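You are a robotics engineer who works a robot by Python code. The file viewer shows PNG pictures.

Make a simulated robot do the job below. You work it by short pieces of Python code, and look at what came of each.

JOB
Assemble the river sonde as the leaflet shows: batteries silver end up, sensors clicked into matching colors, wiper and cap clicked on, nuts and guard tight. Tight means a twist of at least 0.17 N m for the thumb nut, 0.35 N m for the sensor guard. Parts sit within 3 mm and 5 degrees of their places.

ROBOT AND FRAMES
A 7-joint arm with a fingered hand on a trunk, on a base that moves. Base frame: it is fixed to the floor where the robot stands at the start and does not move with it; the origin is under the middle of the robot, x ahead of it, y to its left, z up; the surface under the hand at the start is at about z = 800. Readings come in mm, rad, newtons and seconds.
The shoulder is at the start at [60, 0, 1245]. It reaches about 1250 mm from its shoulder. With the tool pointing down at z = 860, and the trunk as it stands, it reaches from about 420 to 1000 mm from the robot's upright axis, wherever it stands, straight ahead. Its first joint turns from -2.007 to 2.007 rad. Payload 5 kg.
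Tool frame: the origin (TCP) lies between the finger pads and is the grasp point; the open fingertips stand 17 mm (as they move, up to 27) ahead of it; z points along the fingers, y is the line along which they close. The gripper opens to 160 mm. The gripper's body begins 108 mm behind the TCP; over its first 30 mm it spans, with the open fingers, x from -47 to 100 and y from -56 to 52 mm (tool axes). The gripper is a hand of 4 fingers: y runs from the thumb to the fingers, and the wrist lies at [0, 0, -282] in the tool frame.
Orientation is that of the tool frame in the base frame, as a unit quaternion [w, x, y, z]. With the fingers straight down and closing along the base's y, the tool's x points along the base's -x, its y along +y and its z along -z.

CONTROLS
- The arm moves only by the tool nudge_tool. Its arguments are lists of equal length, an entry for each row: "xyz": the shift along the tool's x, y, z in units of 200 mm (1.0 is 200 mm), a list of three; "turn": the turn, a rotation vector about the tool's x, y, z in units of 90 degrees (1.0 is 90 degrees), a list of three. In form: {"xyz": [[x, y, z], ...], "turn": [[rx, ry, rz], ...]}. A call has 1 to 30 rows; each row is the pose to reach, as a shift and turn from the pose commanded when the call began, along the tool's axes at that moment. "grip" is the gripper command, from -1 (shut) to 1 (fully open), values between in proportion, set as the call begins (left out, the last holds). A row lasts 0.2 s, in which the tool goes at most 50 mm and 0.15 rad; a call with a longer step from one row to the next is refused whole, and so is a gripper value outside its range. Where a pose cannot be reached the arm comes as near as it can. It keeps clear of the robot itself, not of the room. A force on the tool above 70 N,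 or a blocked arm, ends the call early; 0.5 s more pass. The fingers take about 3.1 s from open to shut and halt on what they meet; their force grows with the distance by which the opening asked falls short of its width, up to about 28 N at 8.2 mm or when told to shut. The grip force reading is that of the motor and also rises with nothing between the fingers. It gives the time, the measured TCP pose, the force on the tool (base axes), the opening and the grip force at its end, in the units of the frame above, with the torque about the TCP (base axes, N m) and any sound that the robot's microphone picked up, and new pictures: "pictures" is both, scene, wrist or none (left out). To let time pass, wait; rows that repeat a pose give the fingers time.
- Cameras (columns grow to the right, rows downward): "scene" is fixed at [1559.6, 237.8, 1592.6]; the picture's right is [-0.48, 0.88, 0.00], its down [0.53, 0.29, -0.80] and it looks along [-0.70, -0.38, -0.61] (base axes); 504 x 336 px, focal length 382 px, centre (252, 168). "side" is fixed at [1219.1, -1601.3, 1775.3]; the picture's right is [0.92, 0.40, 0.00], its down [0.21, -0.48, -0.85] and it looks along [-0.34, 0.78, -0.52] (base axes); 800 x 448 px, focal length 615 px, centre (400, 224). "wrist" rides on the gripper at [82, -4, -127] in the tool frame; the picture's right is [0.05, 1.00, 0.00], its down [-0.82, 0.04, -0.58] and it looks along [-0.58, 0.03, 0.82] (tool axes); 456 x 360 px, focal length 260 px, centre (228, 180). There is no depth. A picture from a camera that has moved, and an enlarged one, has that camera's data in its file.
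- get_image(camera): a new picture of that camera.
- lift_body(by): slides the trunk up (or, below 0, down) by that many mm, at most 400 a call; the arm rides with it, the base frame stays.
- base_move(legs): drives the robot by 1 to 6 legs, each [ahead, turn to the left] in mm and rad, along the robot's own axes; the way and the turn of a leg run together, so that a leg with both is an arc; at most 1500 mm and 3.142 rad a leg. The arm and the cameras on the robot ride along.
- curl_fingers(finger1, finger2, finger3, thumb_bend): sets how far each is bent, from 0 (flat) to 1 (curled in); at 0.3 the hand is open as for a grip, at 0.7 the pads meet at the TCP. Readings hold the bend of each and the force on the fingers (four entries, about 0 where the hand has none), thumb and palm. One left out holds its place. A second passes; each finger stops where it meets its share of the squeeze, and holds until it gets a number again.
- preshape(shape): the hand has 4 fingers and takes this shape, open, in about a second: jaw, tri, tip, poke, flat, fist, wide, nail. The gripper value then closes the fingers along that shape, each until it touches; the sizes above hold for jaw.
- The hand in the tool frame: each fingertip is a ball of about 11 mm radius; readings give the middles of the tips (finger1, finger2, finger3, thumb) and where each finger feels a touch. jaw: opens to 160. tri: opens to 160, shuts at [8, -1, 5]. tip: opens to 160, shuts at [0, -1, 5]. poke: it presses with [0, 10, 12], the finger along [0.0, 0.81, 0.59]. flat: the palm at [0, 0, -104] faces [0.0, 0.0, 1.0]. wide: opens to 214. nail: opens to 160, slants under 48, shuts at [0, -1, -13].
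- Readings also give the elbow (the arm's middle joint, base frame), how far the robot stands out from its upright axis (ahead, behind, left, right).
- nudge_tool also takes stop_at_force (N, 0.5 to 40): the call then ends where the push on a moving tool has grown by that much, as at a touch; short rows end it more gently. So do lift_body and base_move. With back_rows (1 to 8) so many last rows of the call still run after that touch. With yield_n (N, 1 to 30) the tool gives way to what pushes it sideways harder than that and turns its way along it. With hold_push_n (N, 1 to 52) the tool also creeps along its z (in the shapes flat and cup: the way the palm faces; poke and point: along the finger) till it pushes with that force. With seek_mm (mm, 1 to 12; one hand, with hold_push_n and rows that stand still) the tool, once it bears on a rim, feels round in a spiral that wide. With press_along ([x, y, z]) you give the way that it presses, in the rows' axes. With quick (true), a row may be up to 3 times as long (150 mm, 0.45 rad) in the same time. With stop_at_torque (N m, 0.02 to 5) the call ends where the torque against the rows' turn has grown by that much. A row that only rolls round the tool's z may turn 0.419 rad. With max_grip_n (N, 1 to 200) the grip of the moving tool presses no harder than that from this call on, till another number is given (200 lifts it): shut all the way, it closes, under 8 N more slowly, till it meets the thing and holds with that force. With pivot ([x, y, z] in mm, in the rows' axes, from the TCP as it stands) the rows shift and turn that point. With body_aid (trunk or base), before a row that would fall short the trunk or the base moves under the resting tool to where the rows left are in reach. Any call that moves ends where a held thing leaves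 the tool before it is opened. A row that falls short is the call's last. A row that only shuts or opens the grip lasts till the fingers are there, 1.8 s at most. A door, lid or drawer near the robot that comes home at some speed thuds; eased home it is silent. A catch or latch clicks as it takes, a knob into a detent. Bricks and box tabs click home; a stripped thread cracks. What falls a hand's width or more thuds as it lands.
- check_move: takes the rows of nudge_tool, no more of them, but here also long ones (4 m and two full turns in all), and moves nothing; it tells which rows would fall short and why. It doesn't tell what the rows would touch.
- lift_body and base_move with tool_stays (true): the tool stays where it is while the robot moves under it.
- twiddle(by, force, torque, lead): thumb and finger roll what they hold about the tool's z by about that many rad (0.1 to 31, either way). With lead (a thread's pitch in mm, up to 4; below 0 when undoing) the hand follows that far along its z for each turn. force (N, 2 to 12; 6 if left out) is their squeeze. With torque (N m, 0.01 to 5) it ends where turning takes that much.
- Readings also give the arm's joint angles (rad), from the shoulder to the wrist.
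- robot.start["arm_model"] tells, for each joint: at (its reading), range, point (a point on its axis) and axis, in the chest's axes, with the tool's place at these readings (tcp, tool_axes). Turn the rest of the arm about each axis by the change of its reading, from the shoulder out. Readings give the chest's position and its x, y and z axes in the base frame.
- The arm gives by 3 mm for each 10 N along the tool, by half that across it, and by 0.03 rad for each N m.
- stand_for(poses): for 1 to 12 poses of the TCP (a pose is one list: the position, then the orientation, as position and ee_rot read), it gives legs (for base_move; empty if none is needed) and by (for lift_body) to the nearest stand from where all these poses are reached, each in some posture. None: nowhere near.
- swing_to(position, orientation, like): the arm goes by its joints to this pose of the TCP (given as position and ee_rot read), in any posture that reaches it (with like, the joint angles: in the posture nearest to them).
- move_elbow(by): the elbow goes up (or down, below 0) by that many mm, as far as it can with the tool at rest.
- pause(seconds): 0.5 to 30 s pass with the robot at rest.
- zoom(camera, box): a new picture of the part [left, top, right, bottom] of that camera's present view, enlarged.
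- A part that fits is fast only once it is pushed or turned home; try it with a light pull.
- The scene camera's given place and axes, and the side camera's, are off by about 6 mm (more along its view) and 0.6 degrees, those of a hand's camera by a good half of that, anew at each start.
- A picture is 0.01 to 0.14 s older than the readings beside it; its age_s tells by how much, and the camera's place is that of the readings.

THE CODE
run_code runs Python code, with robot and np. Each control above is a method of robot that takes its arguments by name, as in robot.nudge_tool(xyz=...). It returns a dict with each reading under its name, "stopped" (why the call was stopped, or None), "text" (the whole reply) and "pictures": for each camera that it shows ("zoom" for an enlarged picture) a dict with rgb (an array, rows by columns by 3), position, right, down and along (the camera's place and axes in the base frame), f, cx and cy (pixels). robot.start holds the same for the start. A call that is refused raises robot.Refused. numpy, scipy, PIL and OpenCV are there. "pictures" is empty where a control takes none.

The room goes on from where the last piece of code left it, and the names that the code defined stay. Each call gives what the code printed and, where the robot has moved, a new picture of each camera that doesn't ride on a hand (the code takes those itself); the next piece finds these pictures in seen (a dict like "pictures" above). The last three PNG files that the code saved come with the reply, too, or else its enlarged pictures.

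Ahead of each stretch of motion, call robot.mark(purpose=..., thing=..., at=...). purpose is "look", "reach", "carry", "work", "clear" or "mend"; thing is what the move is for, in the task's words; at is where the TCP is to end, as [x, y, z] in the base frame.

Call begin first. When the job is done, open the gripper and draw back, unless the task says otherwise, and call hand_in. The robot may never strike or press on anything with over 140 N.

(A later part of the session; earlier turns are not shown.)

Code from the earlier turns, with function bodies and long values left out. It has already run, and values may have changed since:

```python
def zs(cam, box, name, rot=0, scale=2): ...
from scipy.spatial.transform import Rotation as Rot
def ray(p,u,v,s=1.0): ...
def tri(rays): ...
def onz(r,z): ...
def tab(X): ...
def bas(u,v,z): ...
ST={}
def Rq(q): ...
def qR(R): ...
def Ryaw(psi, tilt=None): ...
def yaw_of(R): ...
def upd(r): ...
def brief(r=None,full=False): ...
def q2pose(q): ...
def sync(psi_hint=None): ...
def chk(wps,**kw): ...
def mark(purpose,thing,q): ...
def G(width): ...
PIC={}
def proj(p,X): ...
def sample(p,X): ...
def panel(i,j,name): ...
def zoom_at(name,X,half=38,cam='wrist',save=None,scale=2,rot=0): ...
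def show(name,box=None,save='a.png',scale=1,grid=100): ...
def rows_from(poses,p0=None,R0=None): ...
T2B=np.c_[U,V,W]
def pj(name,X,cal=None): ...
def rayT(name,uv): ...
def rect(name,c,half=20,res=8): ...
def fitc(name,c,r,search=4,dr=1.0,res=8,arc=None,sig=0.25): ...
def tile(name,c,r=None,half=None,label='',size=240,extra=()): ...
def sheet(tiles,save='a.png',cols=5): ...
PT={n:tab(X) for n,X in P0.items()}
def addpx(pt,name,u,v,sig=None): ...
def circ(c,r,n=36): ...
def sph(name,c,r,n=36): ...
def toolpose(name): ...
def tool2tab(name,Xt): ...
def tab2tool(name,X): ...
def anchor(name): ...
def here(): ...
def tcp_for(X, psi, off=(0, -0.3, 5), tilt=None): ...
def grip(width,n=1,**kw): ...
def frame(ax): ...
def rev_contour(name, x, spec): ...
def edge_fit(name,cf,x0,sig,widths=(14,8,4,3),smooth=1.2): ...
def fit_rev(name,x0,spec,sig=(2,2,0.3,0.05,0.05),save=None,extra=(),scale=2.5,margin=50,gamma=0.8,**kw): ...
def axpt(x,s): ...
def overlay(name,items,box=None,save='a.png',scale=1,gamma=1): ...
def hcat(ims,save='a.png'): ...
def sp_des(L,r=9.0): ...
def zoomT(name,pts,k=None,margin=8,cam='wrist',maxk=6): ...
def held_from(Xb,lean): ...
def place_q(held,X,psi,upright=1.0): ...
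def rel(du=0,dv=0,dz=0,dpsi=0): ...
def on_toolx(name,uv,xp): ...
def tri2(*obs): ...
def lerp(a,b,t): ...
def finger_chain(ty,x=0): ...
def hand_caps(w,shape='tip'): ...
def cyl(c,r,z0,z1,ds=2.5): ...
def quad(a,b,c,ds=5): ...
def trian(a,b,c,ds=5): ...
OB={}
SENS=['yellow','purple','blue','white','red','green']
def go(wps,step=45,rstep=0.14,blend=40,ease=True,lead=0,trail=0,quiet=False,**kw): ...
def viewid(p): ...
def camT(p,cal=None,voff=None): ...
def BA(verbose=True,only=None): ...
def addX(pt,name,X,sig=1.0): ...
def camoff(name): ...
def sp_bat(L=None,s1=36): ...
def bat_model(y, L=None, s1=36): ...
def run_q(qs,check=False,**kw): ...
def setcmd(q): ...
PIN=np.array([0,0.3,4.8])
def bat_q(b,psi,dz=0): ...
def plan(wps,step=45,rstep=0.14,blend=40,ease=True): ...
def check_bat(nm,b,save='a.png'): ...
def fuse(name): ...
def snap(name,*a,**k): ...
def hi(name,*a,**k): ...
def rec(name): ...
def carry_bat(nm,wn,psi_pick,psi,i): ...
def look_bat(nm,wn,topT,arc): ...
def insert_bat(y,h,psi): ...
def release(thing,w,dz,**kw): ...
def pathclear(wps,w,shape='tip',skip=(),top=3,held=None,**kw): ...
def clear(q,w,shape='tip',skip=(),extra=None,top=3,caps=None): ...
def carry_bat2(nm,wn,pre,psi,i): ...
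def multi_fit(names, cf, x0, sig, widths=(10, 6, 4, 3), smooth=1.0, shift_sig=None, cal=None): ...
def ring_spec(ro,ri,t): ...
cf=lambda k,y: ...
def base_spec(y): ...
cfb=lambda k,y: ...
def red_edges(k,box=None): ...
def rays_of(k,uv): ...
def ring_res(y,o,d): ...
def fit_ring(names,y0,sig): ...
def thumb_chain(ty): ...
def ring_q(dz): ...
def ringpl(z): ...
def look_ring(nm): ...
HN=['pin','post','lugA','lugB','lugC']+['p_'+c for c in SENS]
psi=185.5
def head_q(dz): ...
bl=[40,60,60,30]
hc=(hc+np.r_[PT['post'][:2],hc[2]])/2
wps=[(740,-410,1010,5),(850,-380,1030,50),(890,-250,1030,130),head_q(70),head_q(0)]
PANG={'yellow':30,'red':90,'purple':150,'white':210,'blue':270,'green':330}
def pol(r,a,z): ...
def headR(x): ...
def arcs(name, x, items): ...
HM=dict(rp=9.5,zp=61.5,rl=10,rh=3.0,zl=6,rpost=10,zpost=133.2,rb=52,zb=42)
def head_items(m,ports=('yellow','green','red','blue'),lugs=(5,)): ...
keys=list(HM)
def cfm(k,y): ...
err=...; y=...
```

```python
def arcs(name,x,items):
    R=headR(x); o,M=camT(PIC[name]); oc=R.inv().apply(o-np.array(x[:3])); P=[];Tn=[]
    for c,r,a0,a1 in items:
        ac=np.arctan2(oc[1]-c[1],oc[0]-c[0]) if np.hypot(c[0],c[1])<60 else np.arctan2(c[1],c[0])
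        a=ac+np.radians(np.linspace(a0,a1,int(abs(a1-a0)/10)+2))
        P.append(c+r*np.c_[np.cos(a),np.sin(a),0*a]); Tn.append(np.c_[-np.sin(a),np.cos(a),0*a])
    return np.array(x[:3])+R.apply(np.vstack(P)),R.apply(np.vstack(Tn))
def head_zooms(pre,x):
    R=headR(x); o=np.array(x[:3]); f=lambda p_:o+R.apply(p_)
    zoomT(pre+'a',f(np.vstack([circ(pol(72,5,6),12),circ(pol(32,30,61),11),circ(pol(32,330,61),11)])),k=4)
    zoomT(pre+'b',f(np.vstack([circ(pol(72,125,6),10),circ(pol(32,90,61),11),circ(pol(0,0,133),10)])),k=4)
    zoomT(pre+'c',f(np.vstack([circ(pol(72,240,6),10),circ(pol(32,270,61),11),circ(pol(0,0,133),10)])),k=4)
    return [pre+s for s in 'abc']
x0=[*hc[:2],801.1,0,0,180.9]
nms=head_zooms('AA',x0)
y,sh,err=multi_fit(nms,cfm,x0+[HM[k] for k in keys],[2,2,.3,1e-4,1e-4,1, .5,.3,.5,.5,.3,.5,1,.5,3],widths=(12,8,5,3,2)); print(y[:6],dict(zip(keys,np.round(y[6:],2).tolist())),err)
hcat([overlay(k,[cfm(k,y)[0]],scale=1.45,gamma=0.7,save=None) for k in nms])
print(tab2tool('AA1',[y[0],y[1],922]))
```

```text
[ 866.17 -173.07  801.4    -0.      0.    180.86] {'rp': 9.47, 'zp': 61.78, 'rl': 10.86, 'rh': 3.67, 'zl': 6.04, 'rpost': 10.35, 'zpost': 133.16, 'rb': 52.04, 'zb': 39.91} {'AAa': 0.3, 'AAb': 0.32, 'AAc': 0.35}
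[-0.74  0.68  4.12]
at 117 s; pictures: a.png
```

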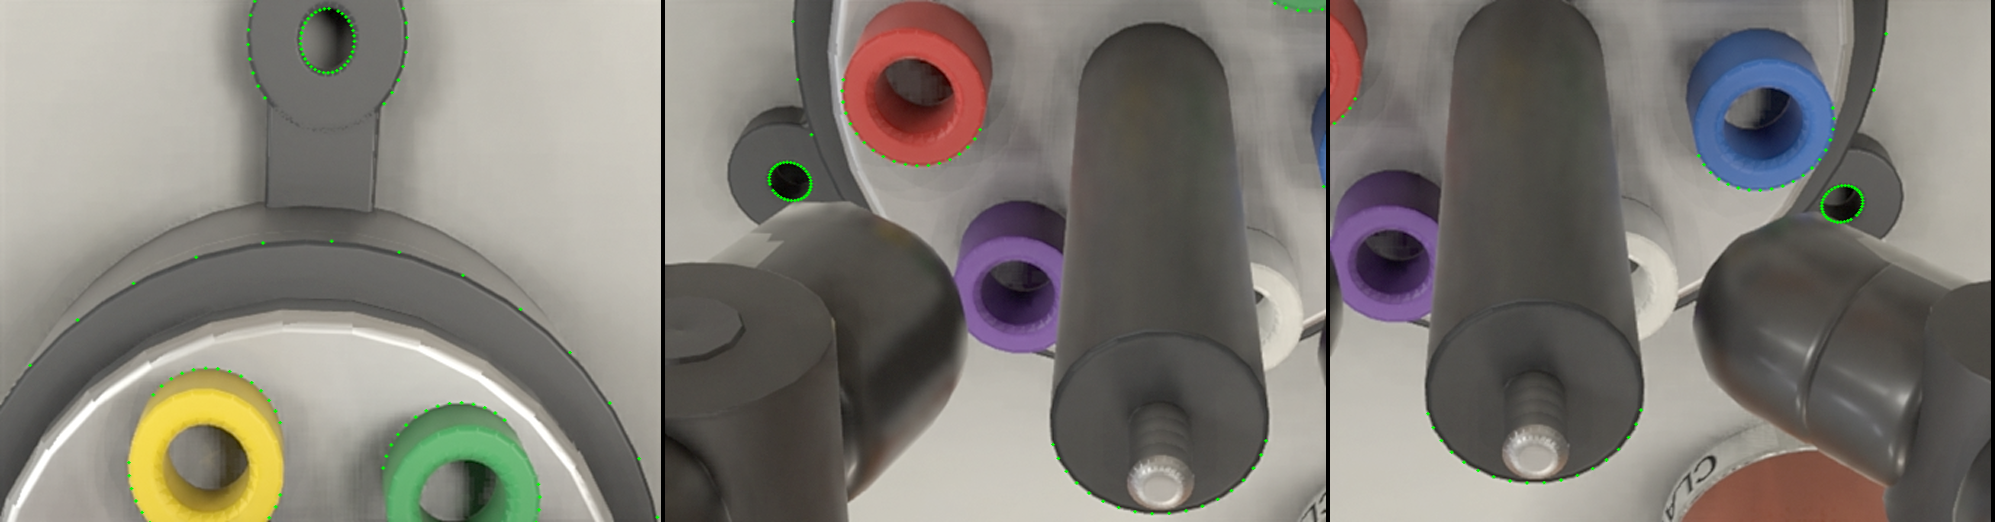

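```python
HM=dict(zip(keys,y[6:])); xh=y[:6].copy()
def obj2tool(name,x):
    o,R=toolpose(name); return R.T@(np.array(x[:3])-o),R.T@headR(x).as_matrix()
def tool2obj(name,ht):
    o,R=toolpose(name); Rm=R@ht[1]; zt=Rm[:,2]; ax=np.cross([0,0,1],zt); n=np.linalg.norm(ax); rv=ax/n*np.arcsin(n) if n>1e-9 else np.zeros(3)
    Ry=Rot.from_rotvec(rv).inv().as_matrix()@Rm
    return np.r_[o+R@ht[0],rv[:2],np.degrees(np.arctan2(Ry[1,0],Ry[0,0]))]
ht=obj2tool('AAa',xh)
def fit_head(pre,ht,sig=(2,2,1,.05,.05,2),lugs=(5,),widths=(24,14,8,4,2),extra=()):
    snap(pre); x0=tool2obj(pre,ht); nms=head_zooms(pre,x0)
    cf=lambda k,y: arcs(k,y,head_items(HM,lugs=lugs))
    y,sh,err=multi_fit(nms,cf,x0,sig,widths=widths); print('head',y[:3],'tilt deg',np.degrees(y[3:5]),'yaw %.2f'%y[5],err)
    hcat([overlay(k,[cf(k,y)[0]]+list(extra),scale=1.45,gamma=0.7,save=None) for k in nms])
    h2=obj2tool(nms[0],y); print('in tool',h2[0]); return y,h2
grip(0,max_grip_n=26)
mark('carry','sensor head',(694.3,-407.1,982))
r=go([rel(dz=30)],step=16,trail=0); print(r['finger forces'])
xh2,ht2=fit_head('AB',ht)
```

```text
t 119.5 tab [ 865.31 -173.97  926.2 ] yaw 185.36 zax [-0.002, 0.002, -1.0] F [-1.1, 0.0, -0.4] T [0.03, -0.02, 0.01] w 16.0 gf 25.8 stop None
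   > mean force: [-0.12, 0.18, 0.16]
   > touch: [-, [-1.6, 12.0, 6.1], -, [-0.1, -10.7, 4.4]]
   > joints allow a turn about the tool's z of: [5.76, -1.745]
   tips [0.1, 16.9, 5.9] [0.2, -18.9, 3.6] [0.0, 23.9, 0.0, 0.0, 24.0, 0.1]
t 121.1 tab [ 865.53 -172.46  955.9 ] yaw 185.36 zax [-0.002, -0.0, -1.0] F [0.8, 0.4, -4.1] T [0.0, 0.01, -0.02] w 16.0 gf 25.6 stop None
   > touch: [-, [-0.8, 10.6, 6.3], -, [0.0, -10.7, 3.9]]
   > joints allow a turn about the tool's z of: [5.76, -1.745]
[0.0, 23.8, 0.0, 0.0, 23.9, 0.0]
head [ 867.04 -175.01  832.01] tilt deg [-1.04  0.  ] yaw -179.92 {'ABa': 0.26, 'ABb': 0.49, 'ABc': 0.45}
in tool [ -1.53  -1.38 123.85]
at 121 s; pictures: scene, side, a.png
```

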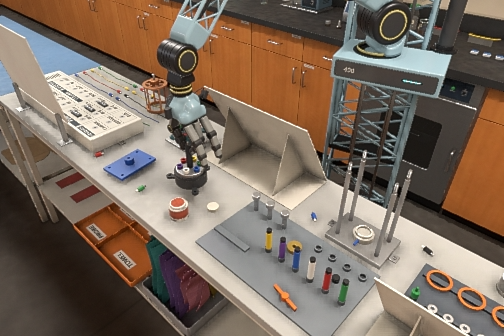

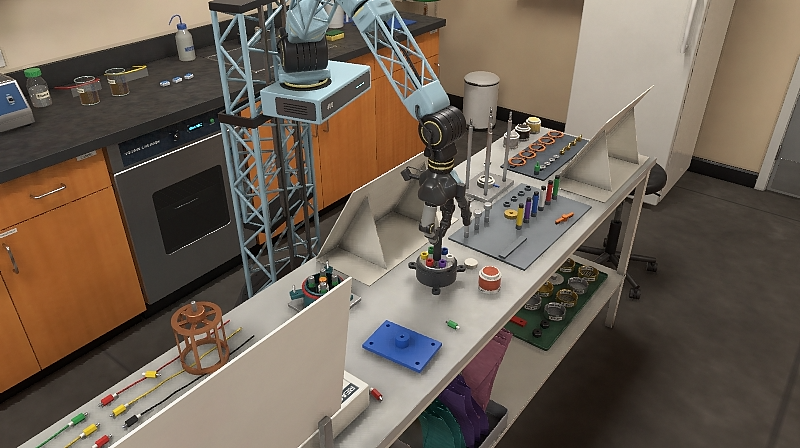

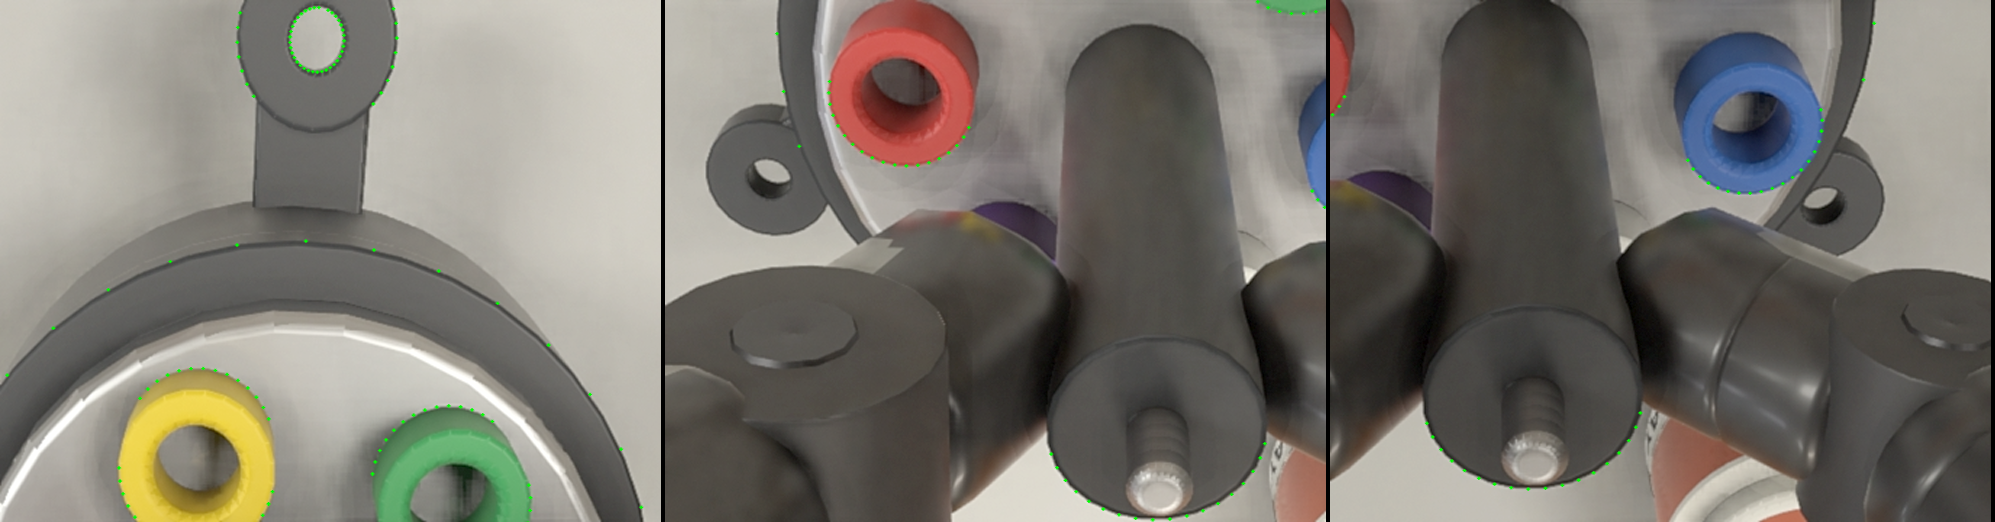

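```python
def obj2cmd(x):
    Rc=T2B.T@ST['cR'].as_matrix(); return Rc.T@(np.array(x[:3])-tab(ST['cp'])),Rc.T@headR(x).as_matrix()
def obj_q(hc_,X,yaw,psi_hint):
    Rt=Rot.from_euler('z',yaw,degrees=True).as_matrix()@hc_[1].T
    p=np.array(X,float)-Rt@hc_[0]; Rb=Rot.from_matrix(T2B@Rt)
    psi=yaw_of(Rb); psi+=360*np.round((psi_hint-psi)/360)
    return (*p,psi,np.degrees((Ryaw(psi).inv()*Rb).as_rotvec()))
hcm=obj2cmd(xh2)
hov=obj_q(hcm,[694.3,-407.1,889],0.45,0); print(hov); tl_=hov[4]
c0=tab(ST['cp'])
wps=[(c0[0]+5,c0[1]-10,1010,178,tl_*0.3),(885,-270,1050,120,tl_),(820,-400,1050,45,tl_),(hov[0],hov[1],hov[2]+35,hov[3],tl_),hov]
bl=[30,50,50,25]
HH=[(p_,p_+[0,0,-35],3) for p_ in circ([0,0,121],49,24)]+[(pol(72,a,121),pol(72,a,120),11) for a in (0,-120,125)]
pc=pathclear(wps,20,blend=bl,top=6,skip=['head'],held=HH); print(pc)
assert pc[0][0]>0
OB.pop('head')
r=go(wps,blend=bl,step=[25,35,35,30,15],rstep=0.13); rec(snap('AC') and 'AC')
studs=[circ(PT[n]*[1,1,0]+[0,0,876.5],2.5,16) for n in ['studB','studL','studR']]
xh3,ht3=fit_head('AC',ht2,extra=[np.vstack(studs)])
zoomT('AC_sc',np.vstack([circ([694,-407,850],85),[[694,-407,960]]]),cam='scene',margin=2); show('AC_sc',save='b.png',scale=2.4)
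```

```text
(np.float64(695.165140641553), np.float64(-406.06102525337), np.float64(1013.7873647501335), np.float64(5.864722844073867), array([-1.03, -0.1 , -0.  ]))
[(3.8, 'studL', 'held', [695.0, -406.0, 1014.0, 6.0]), (4.7, 'studB', 'held', [695.0, -406.0, 1014.0, 6.0]), (6.0, 'studR', 'held', [695.0, -406.0, 1014.0, 6.0]), (13.4, 'bNL', 'held', [695.0, -406.0, 1014.0, 6.0]), (29.9, 'clay', 'held', [869.0, -179.0, 987.0, 181.0]), (35.7, 'bFL', 'held', [780.0, -401.0, 1050.0, 33.0])]
t 127.2 tab [ 694.17 -406.9  1013.2 ] yaw 5.82 zax [-0.002, -0.021, -1.0] F [0.5, 0.5, -3.9] T [-0.01, -0.02, 0.02] w 16.0 gf 25.9 stop None
   > touch: [-, [-0.8, 11.3, 5.7], -, [0.6, -10.2, 4.3]]
   > joints allow a turn about the tool's z of: [3.142, -4.538]
AC cmd [ 695.17 -406.06 1013.79] read-cmd [-1.   -0.84 -0.59] cam-cmd [ 0.93 -0.5  -0.94] yaw err -0.03 zax [-0.0021, -0.0202, -0.9998]
head [ 693.58 -407.    889.47] tilt deg [0.13 0.34] yaw 0.15 {'ACa': 0.28, 'ACb': 0.48, 'ACc': 0.47}
in tool [ -1.09  -2.13 123.8 ]
at 127 s; pictures: scene, side, a.png, b.png
```

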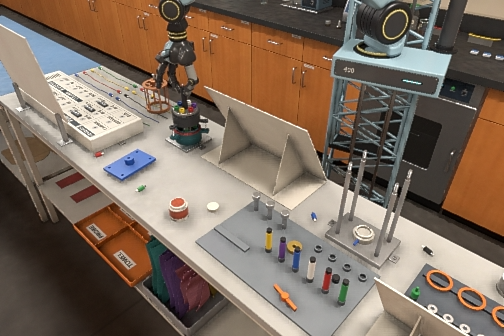

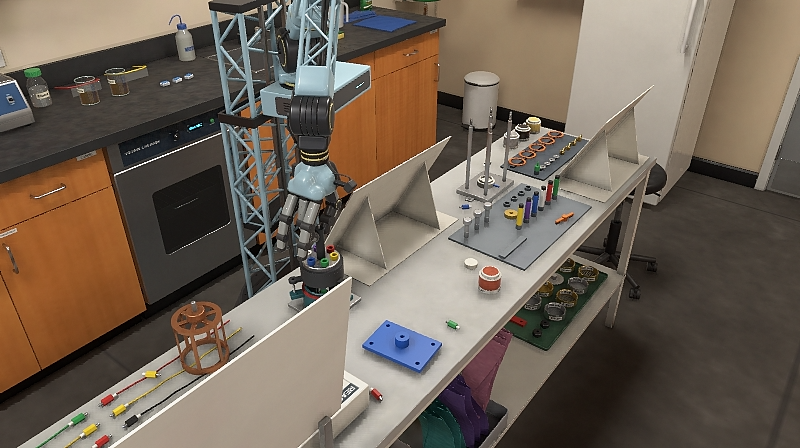

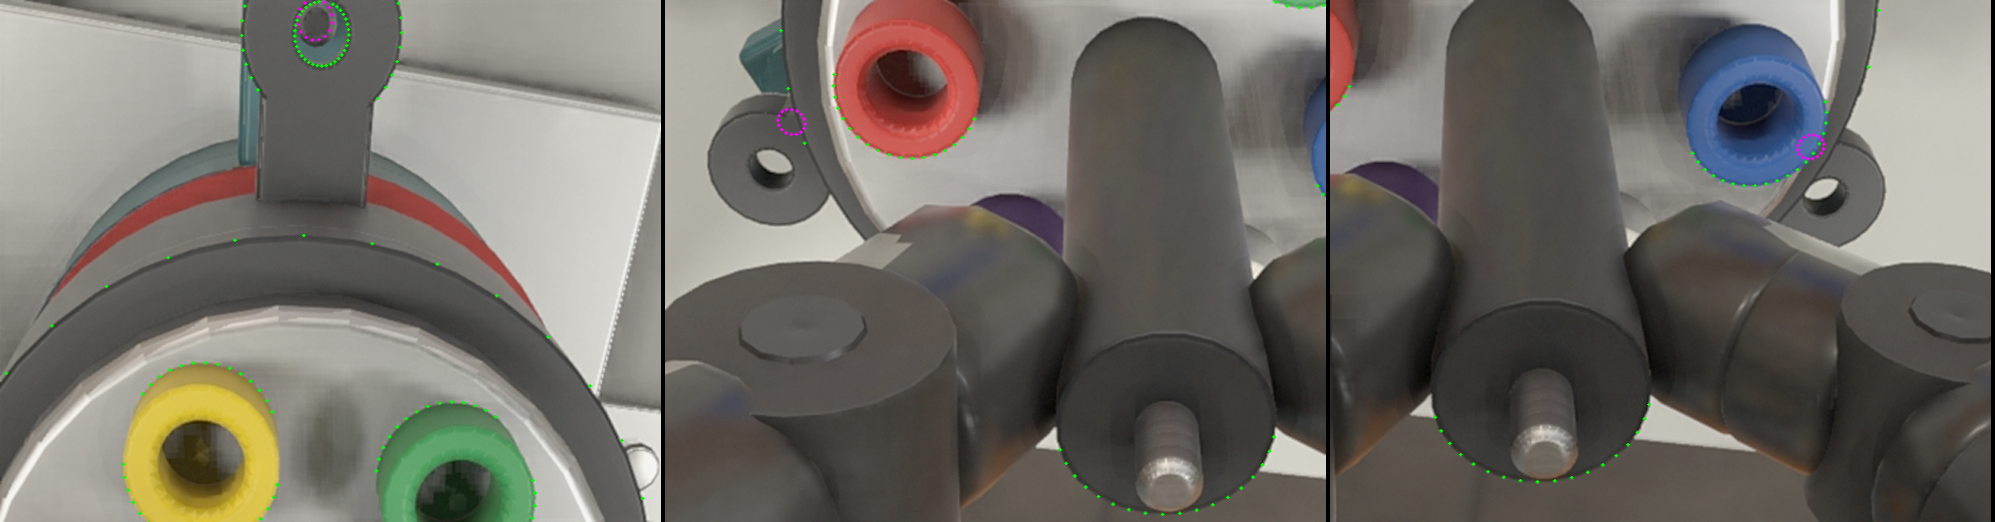

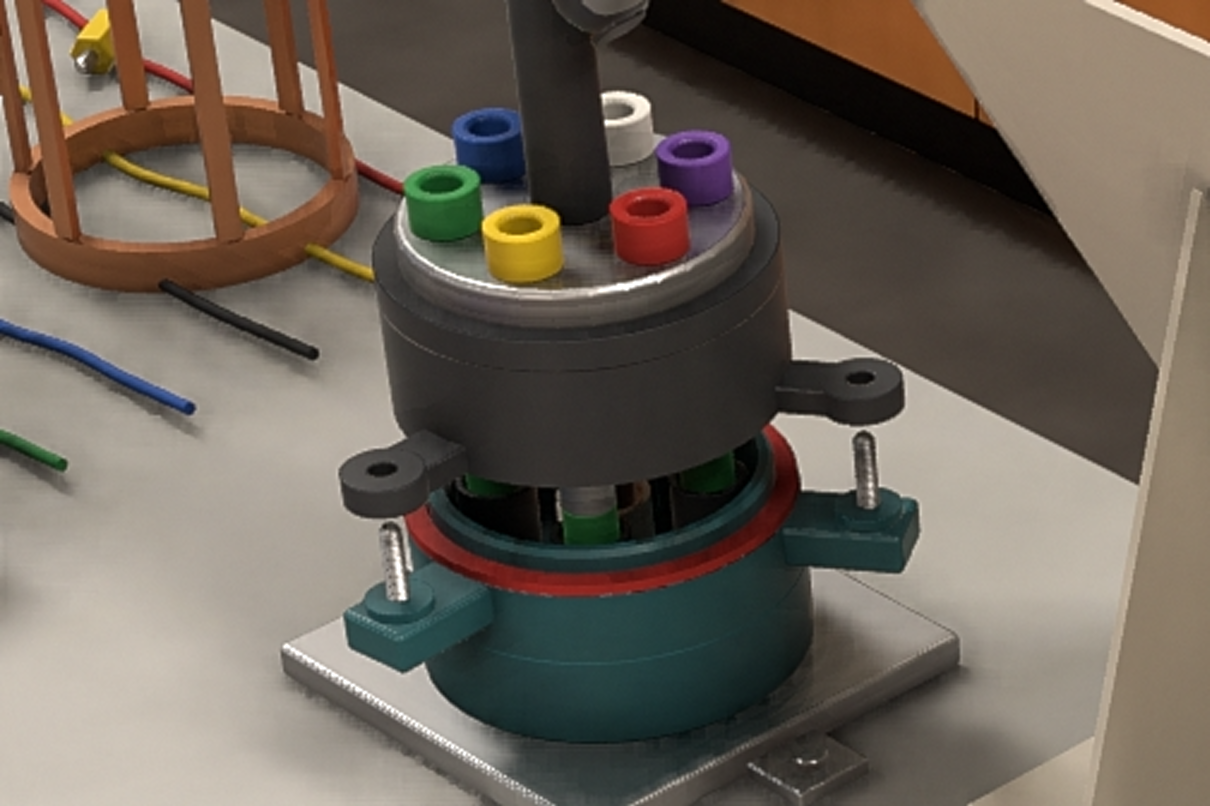

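```python
hcm=obj2cmd(xh3)
qa=obj_q(hcm,[694.1,-407.0,881],0.45,0); qb=obj_q(hcm,[694.1,-407.0,853],0.45,0); print(qa)
r=go([qa,qb],step=4,rstep=0.02,ease=False,blend=1,stop_at_force=5); print(r['finger forces'])
xh4,ht4=fit_head('AD',ht3,extra=[np.vstack(studs)])
zoomT('AD_sc',np.vstack([circ([694,-407,850],85),[[694,-407,960]]]),cam='scene',margin=2); show('AD_sc',save='b.png',scale=2.4)
```

```text
(np.float64(694.9316806360908), np.float64(-405.7750775980318), np.float64(1005.3266945775622), np.float64(6.168241920140183), array([-1.19,  0.22,  0.  ]))
t 129.7 tab [ 694.  -405.5  982.1] yaw 5.94 zax [0.0, -0.022, -1.0] F [0.9, 0.0, -1.6] T [-0.01, 0.02, 0.03] w 16.1 gf 26.2 stop stopped in row 10: the force on the tool changed by as much as was asked; the commanded pose now lies on the row's line, as far along as the tool got
   > touch: [-, [-1.1, 10.9, 5.7], -, [-0.2, -10.3, 3.4]]
   > joints allow a turn about the tool's z of: [3.142, -4.538]
   > stopped in row 10: the force on the tool changed by as much as was asked; the commanded pose now lies on the row's line, as far along as the tool got
[0.0, 25.2, 0.0, 0.1, 25.3, 0.0]
head [ 693.88 -406.48  858.5 ] tilt deg [0.04 0.02] yaw 0.26 {'ADa': 0.39, 'ADb': 0.3, 'ADc': 0.48}
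in tool [ -0.44  -1.86 123.7 ]
at 130 s; pictures: scene, side, a.png, b.png
```

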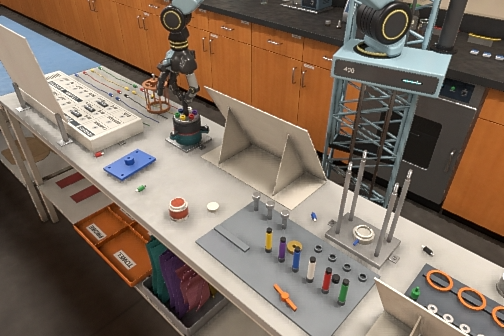

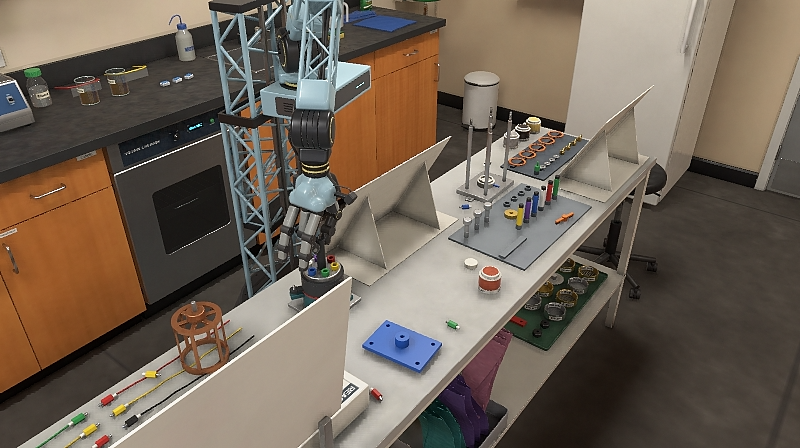

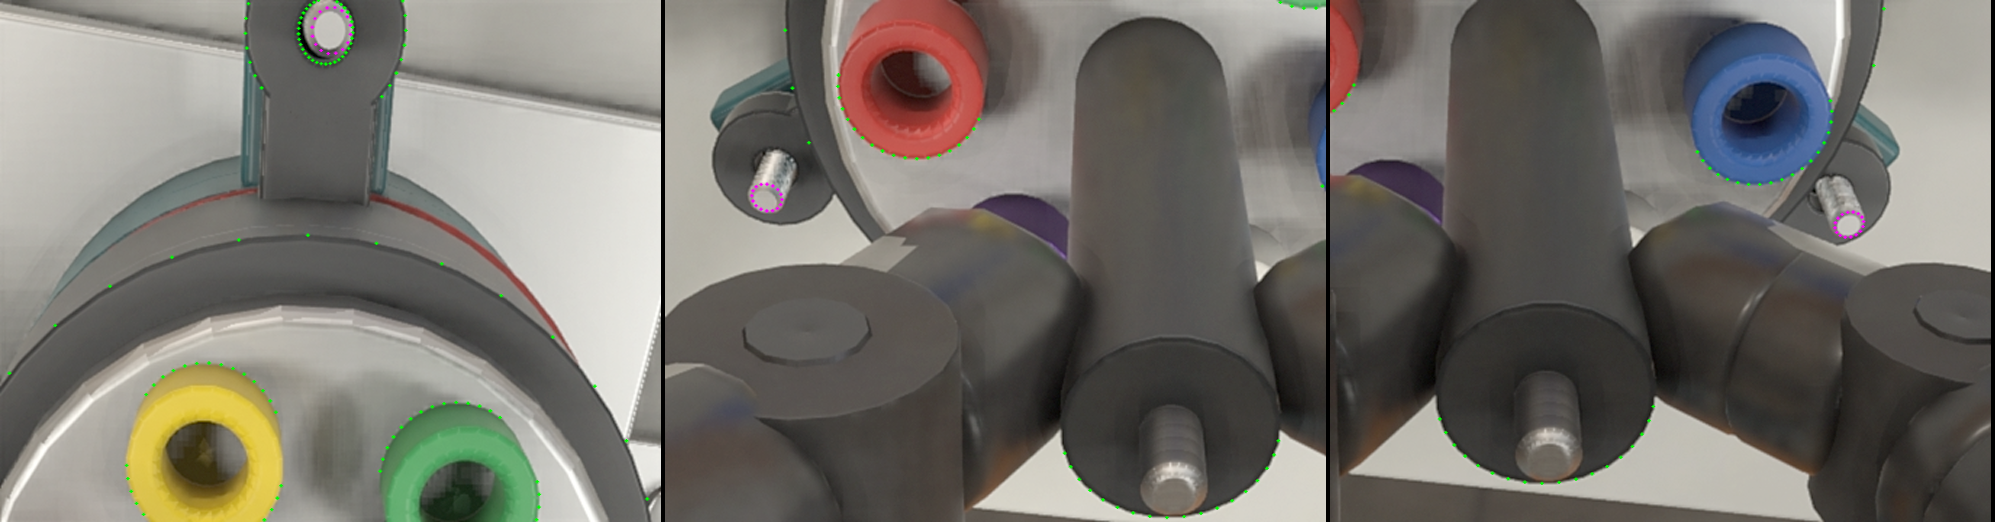

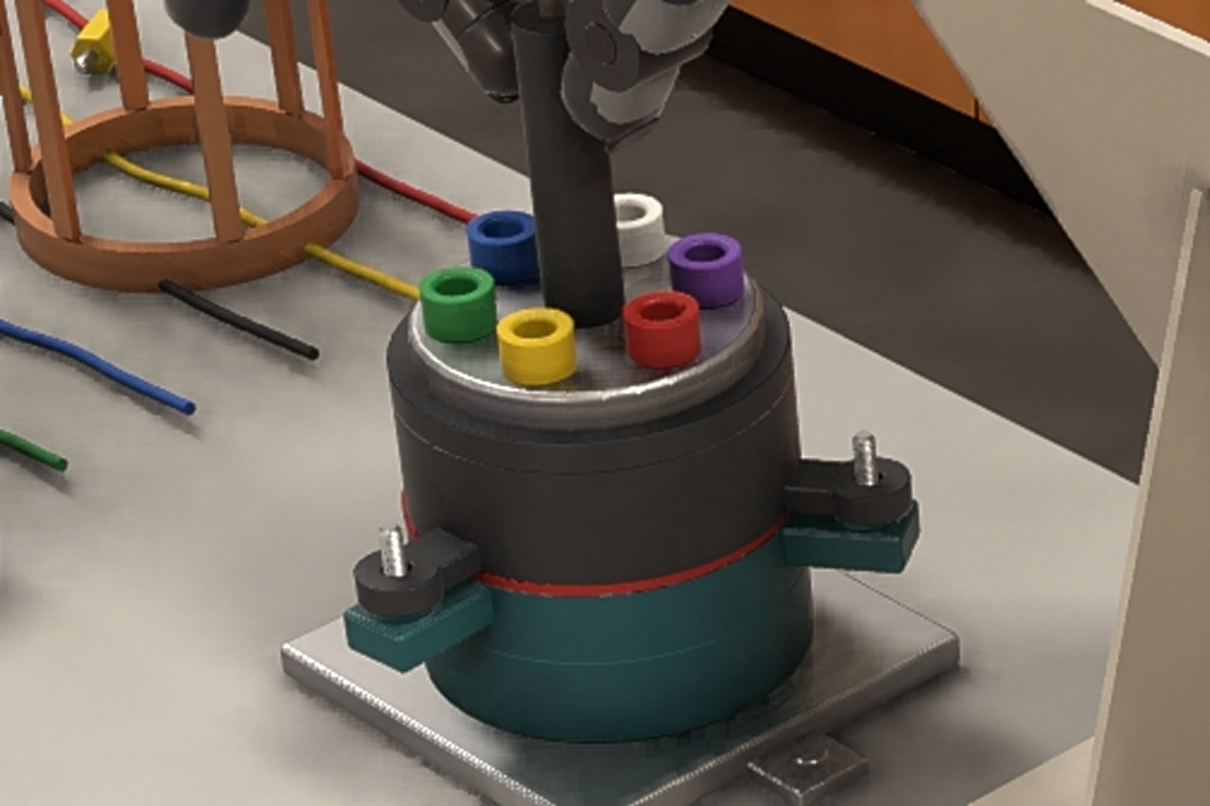

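```python
release('sensor head',36,42)
xh5,_=fit_head('AE',(ht4[0]+[0,0,42],ht4[1]),sig=(2,2,2,.03,.03,1),lugs=())
HC=np.array([694.1,-406.8,858.0]); HYAW=0.3
for k in ['des','bFR','bNL','bNR','bFL','wFL','wFR','wNL','wNR','studB','studL','studR']: OB.pop(k,None)
def hp(r,a,z): return HC+pol(r,a+HYAW,z)
OB['hbody']=np.vstack([cyl(HC,52,850,898),cyl(HC,45,898,908)]); OB['post']=np.vstack([cyl(HC,10.3,908,991.3),cyl(HC,3,991,1001)])
for c_ in SENS: OB['port_'+c_]=cyl(hp(32,PANG[c_],0),9.5,908,920)
for n in ['nut1','nut2','nut3']: OB[n]=np.vstack([cyl(PT[n],12.5,855,867.5),cyl(PT[n],6,806,855)])
gone=[]
for n in ['nut3','nut2','nut1']:
    gone.append(n); print(n,PT[n])
    for psi in [-50,-40,-30,-15,0,15,30,40,50,60]:
        print('  ',psi,clear((*tcp_for(PT[n]+[0,0,-6],psi,PIN),psi),34,skip=gone,top=2))
for n,rng in [('studB',range(-35,50,10)),('studR',range(20,105,10)),('studL',range(-95,-10,10))]:
    print(n)
    for psi in rng: print('  ',psi,clear((*tcp_for([*PT[n][:2],904.5],psi,PIN),psi),30,top=3))
```

```text
t 131.7 tab [ 693.46 -405.43 1024.9 ] yaw 6.05 zax [-0.001, -0.004, -1.0] F [0.4, 0.8, 1.1] T [0.04, 0.02, 0.0] w 37.5 gf 0.1 stop None
   > joints allow a turn about the tool's z of: [3.142, -4.538]
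head [ 692.79 -406.01  859.41] tilt deg [0.21 0.26] yaw 0.25 {'AEa': 0.26, 'AEb': 0.25, 'AEc': 0.27}
in tool [ -1.02  -0.01 164.8 ]
nut3 [810.04 166.98 867.35]
   -50 [(12.5, 'leaf', 'o'), (17.9, 'nut2', 'f0')]
   -40 [(8.3, 'leaf', 'o'), (12.0, 'nut2', 'f0')]
   -30 [(-1.2, 'nut1', 'o'), (0.7, 'leaf', 'o')]
   -15 [(-11.4, 'nut1', 'o'), (-1.1, 'nut2', 'f0')]
   0 [(-3.6, 'nut2', 'f0'), (4.4, 'nut1', 'o')]
   15 [(-11.2, 'nut1', 'o'), (-0.5, 'nut2', 'f0')]
   30 [(0.6, 'nut1', 'o'), (6.9, 'nut2', 'f0')]
   40 [(12.9, 'nut2', 'f0'), (16.1, 'nut1', 'o')]
   50 [(18.8, 'nut2', 'f0'), (31.4, 'nut1', 'o')]
   60 [(19.4, 's_yellow', 'o'), (24.1, 'nut2', 'f0')]
nut2 [809.36 112.41 867.08]
   -50 [(-9.9, 'leaf', 'o'), (18.3, 'nut1', 'f0')]
   -40 [(2.7, 'leaf', 'o'), (12.3, 'nut1', 'f0')]
   -30 [(6.3, 'nut1', 'f0'), (18.0, 'leaf', 'o')]
   -15 [(-1.0, 'nut1', 'f0'), (41.4, 'tray', 'o')]
   0 [(-3.7, 'nut1', 'f0'), (41.5, 'tray', 'o')]
   15 [(-0.7, 'nut1', 'f0'), (41.4, 'tray', 'o')]
   30 [(6.8, 'nut1', 'f0'), (41.4, 'tray', 'o')]
   40 [(12.7, 'nut1', 'f0'), (41.4, 'tray', 'o')]
   50 [(18.7, 'nut1', 'f0'), (41.4, 'tray', 'o')]
   60 [(24.1, 'nut1', 'f0'), (41.4, 'tray', 'o')]
nut1 [809.04  57.67 867.31]
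   -50 [(32.3, 'leaf', 'o'), (43.4, 'tray', 'f0')]
   -40 [(43.3, 'tray', 't0'), (46.4, 'leaf', 'o')]
   -30 [(43.3, 'tray', 't0'), (59.6, 'leaf', 'o')]
   -15 [(43.3, 'tray', 't0'), (64.3, 'leaf', 'wristj')]
   0 [(43.4, 'tray', 'f0'), (64.2, 'leaf', 'wristj')]
   15 [(43.3, 'tray', 'f0'), (64.1, 'leaf', 'wristj')]
   30 [(43.3, 'tray', 't0'), (64.1, 'leaf', 'wristj')]
   40 [(42.9, 'tray', 'o'), (53.8, 'rail', 'o')]
   50 [(41.8, 'tray', 'o'), (45.7, 'rail', 'o')]
   60 [(41.0, 'leaf', 't2'), (41.6, 'tray', 'o')]
studB
   -35 [(-10.8, 'port_blue', 'o'), (-10.0, 'hbody', 'o'), (2.4, 'port_green', 'f1')]
   -25 [(-0.9, 'hbody', 'o'), (2.0, 'port_blue', 'o'), (9.6, 'port_green', 'f1')]
   -15 [(5.9, 'hbody', 'f0'), (15.6, 'port_blue', 'o'), (16.5, 'port_green', 'f0')]
   -5 [(10.0, 'hbody', 'f0'), (21.8, 'port_green', 'f0'), (28.2, 'port_yellow', 't0')]
   5 [(14.0, 'hbody', 't0'), (23.7, 'port_yellow', 't0'), (26.4, 'port_green', 'f0')]
   15 [(9.5, 'hbody', 't0'), (18.9, 'port_yellow', 't0'), (30.6, 'port_green', 'f0')]
   25 [(5.0, 'hbody', 't0'), (13.9, 'port_yellow', 't0'), (31.0, 'post', 'body')]
   35 [(0.6, 'hbody', 't0'), (8.6, 'port_yellow', 't0'), (28.0, 'port_red', 't1')]
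   45 [(-3.0, 'hbody', 't0'), (2.7, 'port_yellow', 't0'), (22.3, 'port_red', 't1')]
studR
   20 [(-3.4, 'hbody', 't0'), (1.9, 'port_white', 't0'), (23.0, 'port_blue', 't0')]
   30 [(0.2, 'hbody', 't0'), (7.8, 'port_white', 't0'), (27.7, 'port_blue', 't0')]
   40 [(4.4, 'hbody', 't0'), (13.6, 'port_white', 't0'), (26.9, 'post', 'cam')]
   50 [(8.9, 'hbody', 't0'), (18.8, 'port_white', 't0'), (22.6, 'post', 'cam')]
   60 [(13.4, 'hbody', 't0'), (21.6, 'post', 'cam'), (23.7, 'port_white', 't0')]
   70 [(10.4, 'hbody', 'f0'), (21.3, 'port_blue', 'f0'), (23.8, 'post', 'cam')]
   80 [(6.3, 'hbody', 'f0'), (15.3, 'port_green', 'o'), (16.4, 'port_blue', 'f0')]
   90 [(0.4, 'hbody', 'o'), (2.3, 'port_green', 'o'), (10.6, 'port_blue', 'f1')]
   100 [(-9.9, 'port_green', 'o'), (-8.7, 'hbody', 'o'), (3.4, 'post', 'o')]
studL
   -95 [(-3.7, 'hbody', 't0'), (2.0, 'port_red', 't0'), (12.6, 'leaf', 'body')]
   -85 [(-0.3, 'hbody', 't0'), (7.8, 'port_red', 't0'), (9.0, 'leaf', 'body')]
   -75 [(4.0, 'hbody', 't0'), (6.4, 'leaf', 'body'), (13.7, 'port_red', 't0')]
   -65 [(5.0, 'leaf', 'body'), (8.5, 'hbody', 't0'), (19.0, 'port_red', 't0')]
   -55 [(4.8, 'leaf', 'body'), (13.0, 'hbody', 't0'), (21.8, 'post', 'cam')]
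   -45 [(6.0, 'leaf', 'body'), (9.5, 'hbody', 'f0'), (19.7, 'port_purple', 'f0')]
   -35 [(5.3, 'hbody', 'f0'), (8.2, 'leaf', 'body'), (13.3, 'port_white', 'o')]
   -25 [(-0.2, 'hbody', 'o'), (1.0, 'port_white', 'o'), (9.7, 'port_purple', 'f0')]
   -15 [(-9.2, 'hbody', 'o'), (-9.0, 'port_white', 'o'), (2.3, 'post', 'o')]
at 132 s; pictures: scene, side, a.png
```

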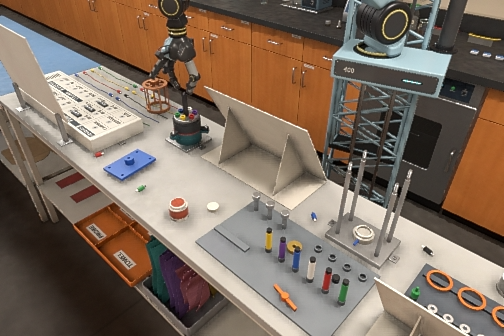

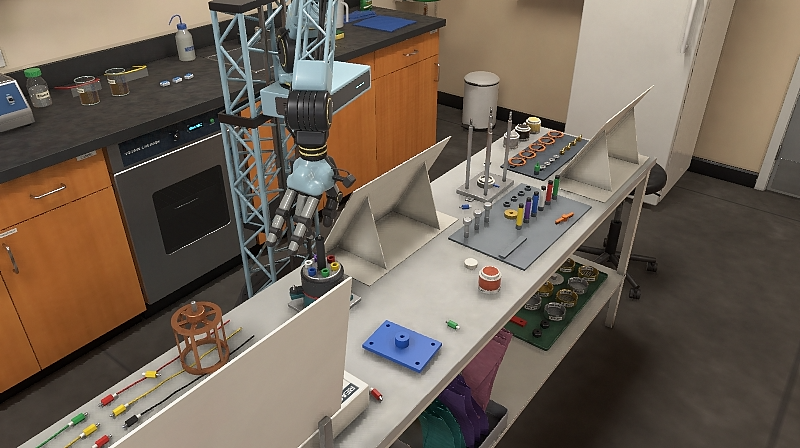

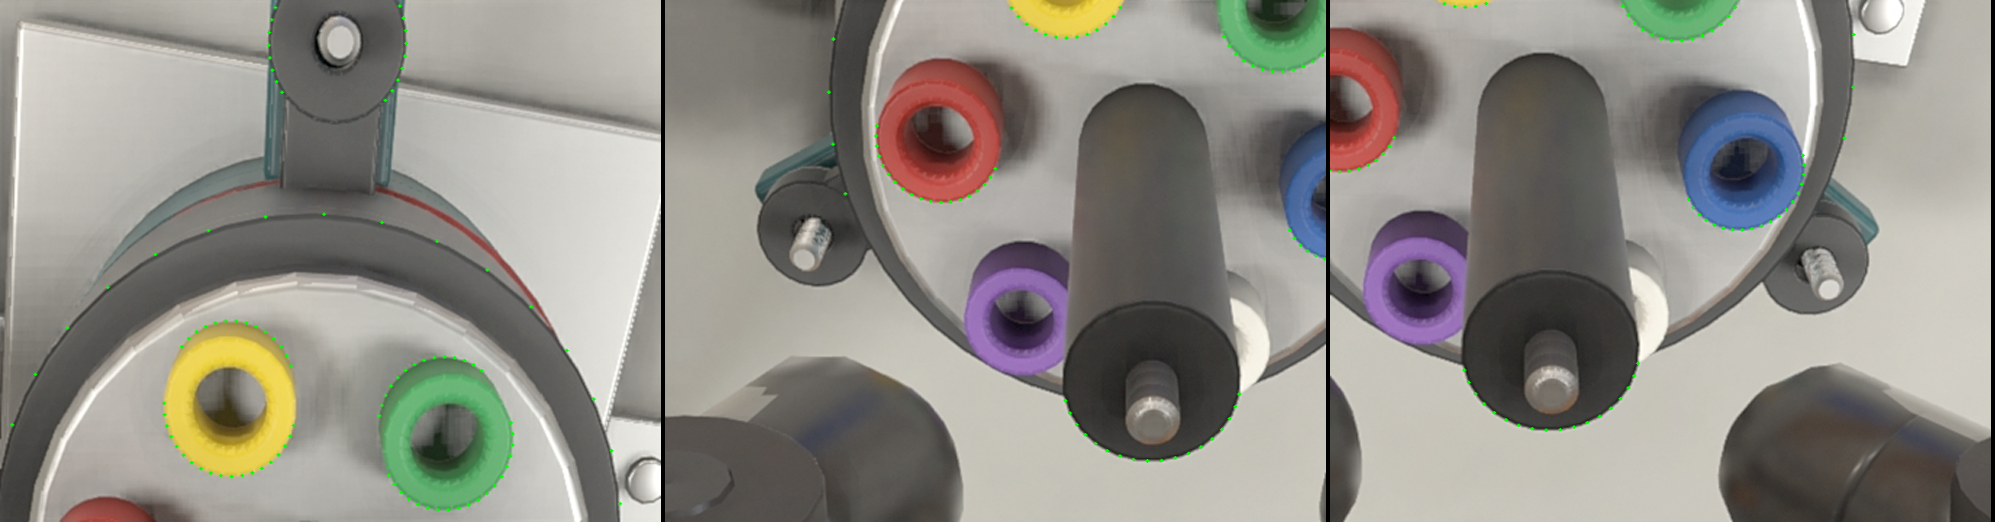

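```python
NP={'nut1':np.array([809.4,57.4,867.3]),'nut2':np.array([809.6,112.3,867.3]),'nut3':np.array([809.9,167.1,867.3])}
def nut_q(n,psi,dz=0): return (*tcp_for(NP[n]+[0,0,-5.5+dz],psi,PIN),psi)
psi=45
wps=[(720,-408,1045,6),(810,-380,1050,15),(880,-100,1000,35),(835,150,960,psi),nut_q('nut3',psi,45),nut_q('nut3',psi)]
bl=[15,60,100,50,22]
pc=pathclear(wps,37,blend=bl,top=5,skip=['nut3']); print(pc)
assert pc[0][0]>5
mark('reach','thumb nut 1',nut_q('nut3',psi))
go(wps,blend=bl,step=[30,45,48,45,32,20],grip=G(36))
zoomT('AF',np.vstack([circ(NP['nut3'],24),circ(NP['nut3']+[0,0,-60],10)])); rec('AF'); show('AF',scale=2)
zoomT('AF_sc',np.vstack([circ(NP['nut2'],20),circ(NP['nut1']+[0,0,-60],20)]),cam='scene'); zoomT('AF_sd',np.vstack([circ(NP['nut2'],20),circ(NP['nut1']+[0,0,-60],20)]),cam='side')
hcat([overlay('AF_sc',[],save=None,scale=2),overlay('AF_sd',[],[200,50,600,400],save=None,scale=2)],'b.png')
```

```text
[(15.8, 'nut2', 'f0', [810.0, 167.0, 867.0, 45.0]), (23.2, 'post', 'f0', [700.0, -406.0, 1028.0, 6.0]), (23.8, 'nut1', 'o', [810.0, 167.0, 867.0, 45.0]), (39.7, 's_yellow', 'o', [810.0, 167.0, 867.0, 45.0]), (41.4, 'leaf', 't2', [700.0, -406.0, 1028.0, 6.0])]
t 136.2 tab [809.28 167.67 867.1 ] yaw 45.02 zax [-0.001, 0.002, -1.0] F [0.8, -0.2, 0.0] T [-0.01, 0.0, 0.02] w 37.5 gf 0.1 stop None
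   > joints allow a turn about the tool's z of: [2.967, -4.887]
AF cmd [809.69 167.31 866.6 ] read-cmd [-0.41  0.36  0.5 ] cam-cmd [1.55 1.11 0.49] yaw err 0.02 zax [-0.0012, -0.0005, -1.0]
at 136 s; pictures: scene, side, a.png, b.png
```

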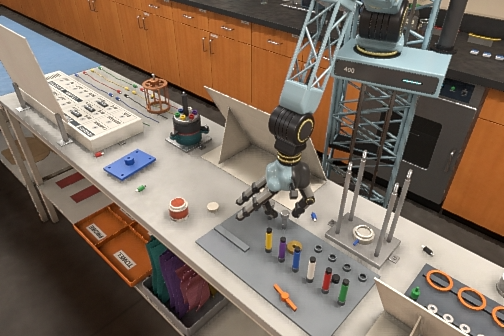

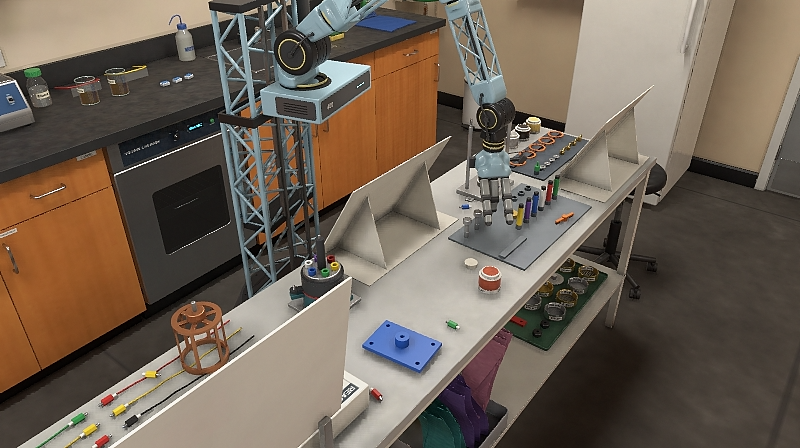

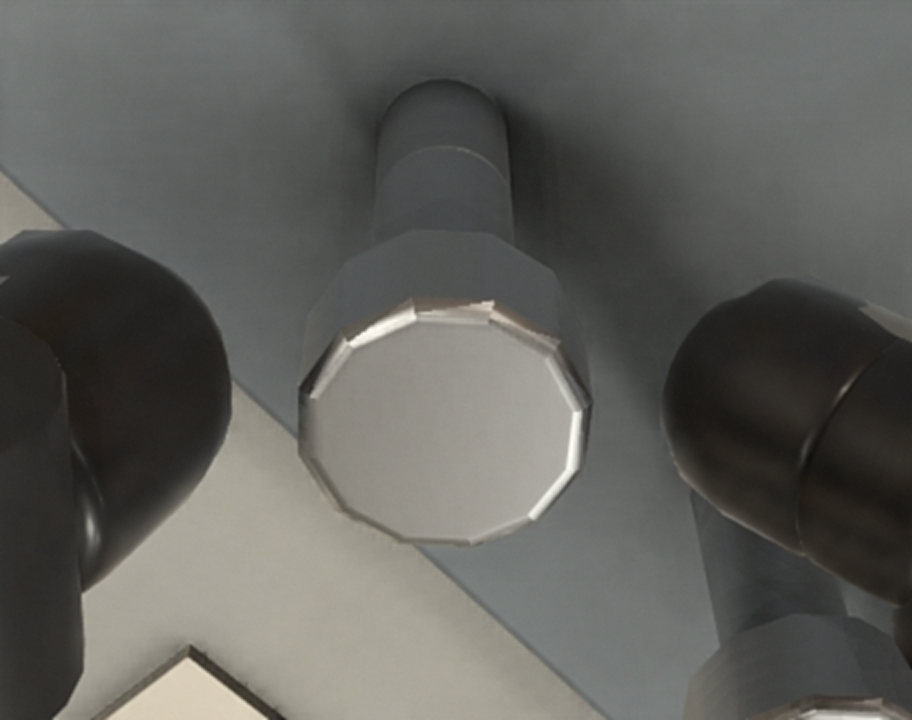

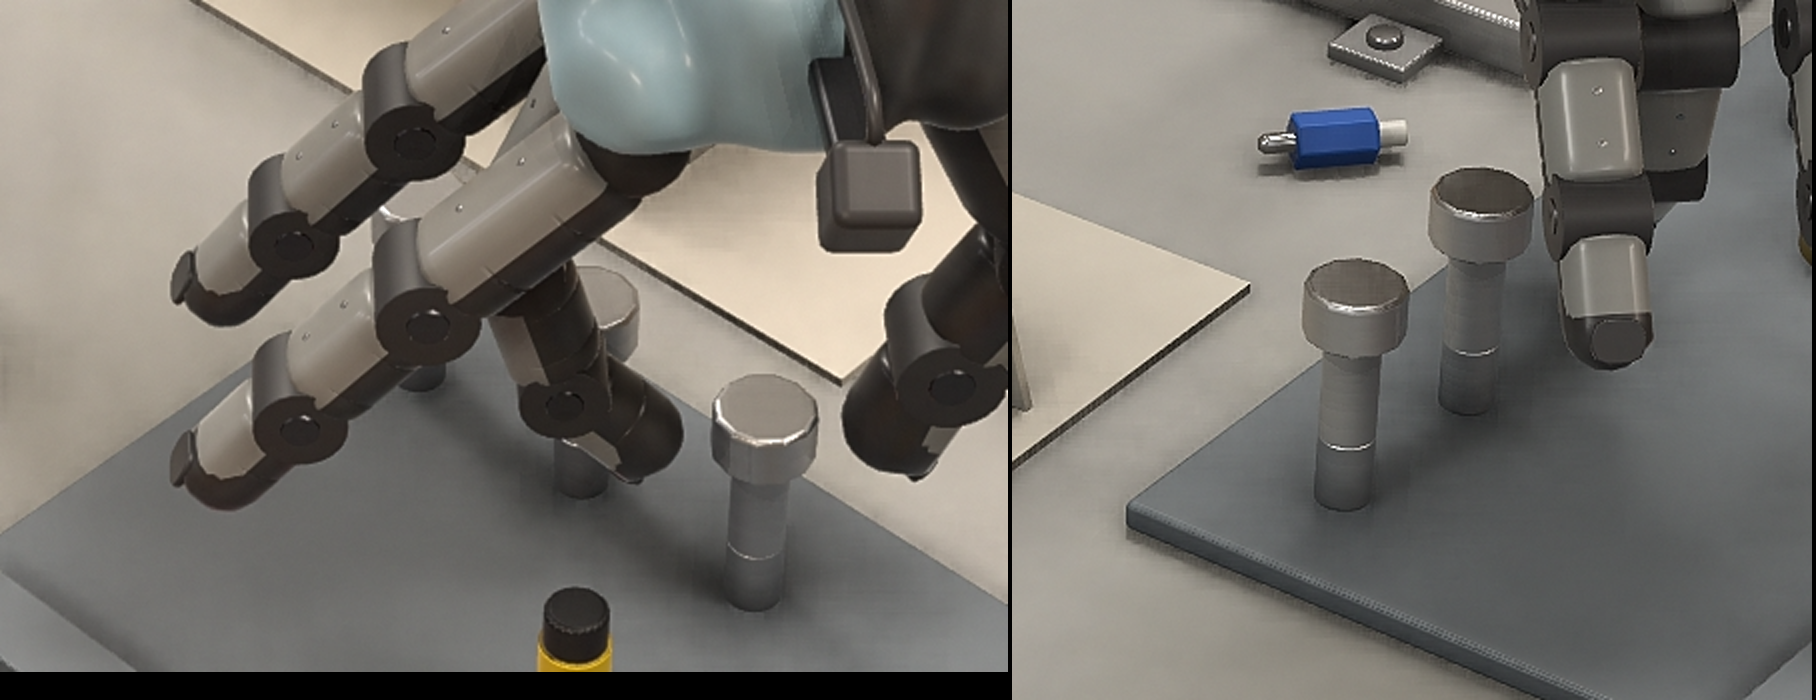

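```python
def nut_spec(y): # y[5]=L, y[6]=knob r, y[7]=shaft r, y[8]=knob height, y[9]=seam
    return [('c',1.0,y[6],95,265),('c',y[8],y[6],-70,70),('s',36,57,y[7]),('c',y[5],y[7],-75,75),('c',y[9],y[7],-60,60)]
cf=lambda k,y: rev_contour(k,y,nut_spec(y))
yn,sh,err=multi_fit(['AF'],cf,[*NP['nut3'],0,0,60,12.8,7,12,44],[2,2,.2,1e-4,1e-4,3,.5,.5,2,3],widths=(14,8,5,3)); print(yn,err,tab2tool('AF',yn[:3]))
imA=overlay('AF',[cf('AF',yn)[0]],[100,0,360,300],save=None,scale=2.4,gamma=0.7)
y_s,sh,err=multi_fit(['AF_sd'],cf,[*NP['nut1'],0,0,60,12.8,7,12,44],[2,2,.2,1e-4,1e-4,3,.5,.5,2,3],widths=(6,4,3)); print(y_s,err)
hcat([imA,overlay('AF_sd',[cf('AF_sd',y_s)[0]],[320,160,420,320],save=None,scale=4.5)])
```

```text
[809.87 168.52 867.28   0.    -0.    58.71  12.21   6.92  11.89  41.47] {'AF': 0.3} [ 0.37 -0.65 -0.35]
[808.89  58.3  867.32  -0.     0.    60.13  12.44   7.04  12.94  42.76] {'AF_sd': 0.24}
at 136 s; pictures: a.png
```

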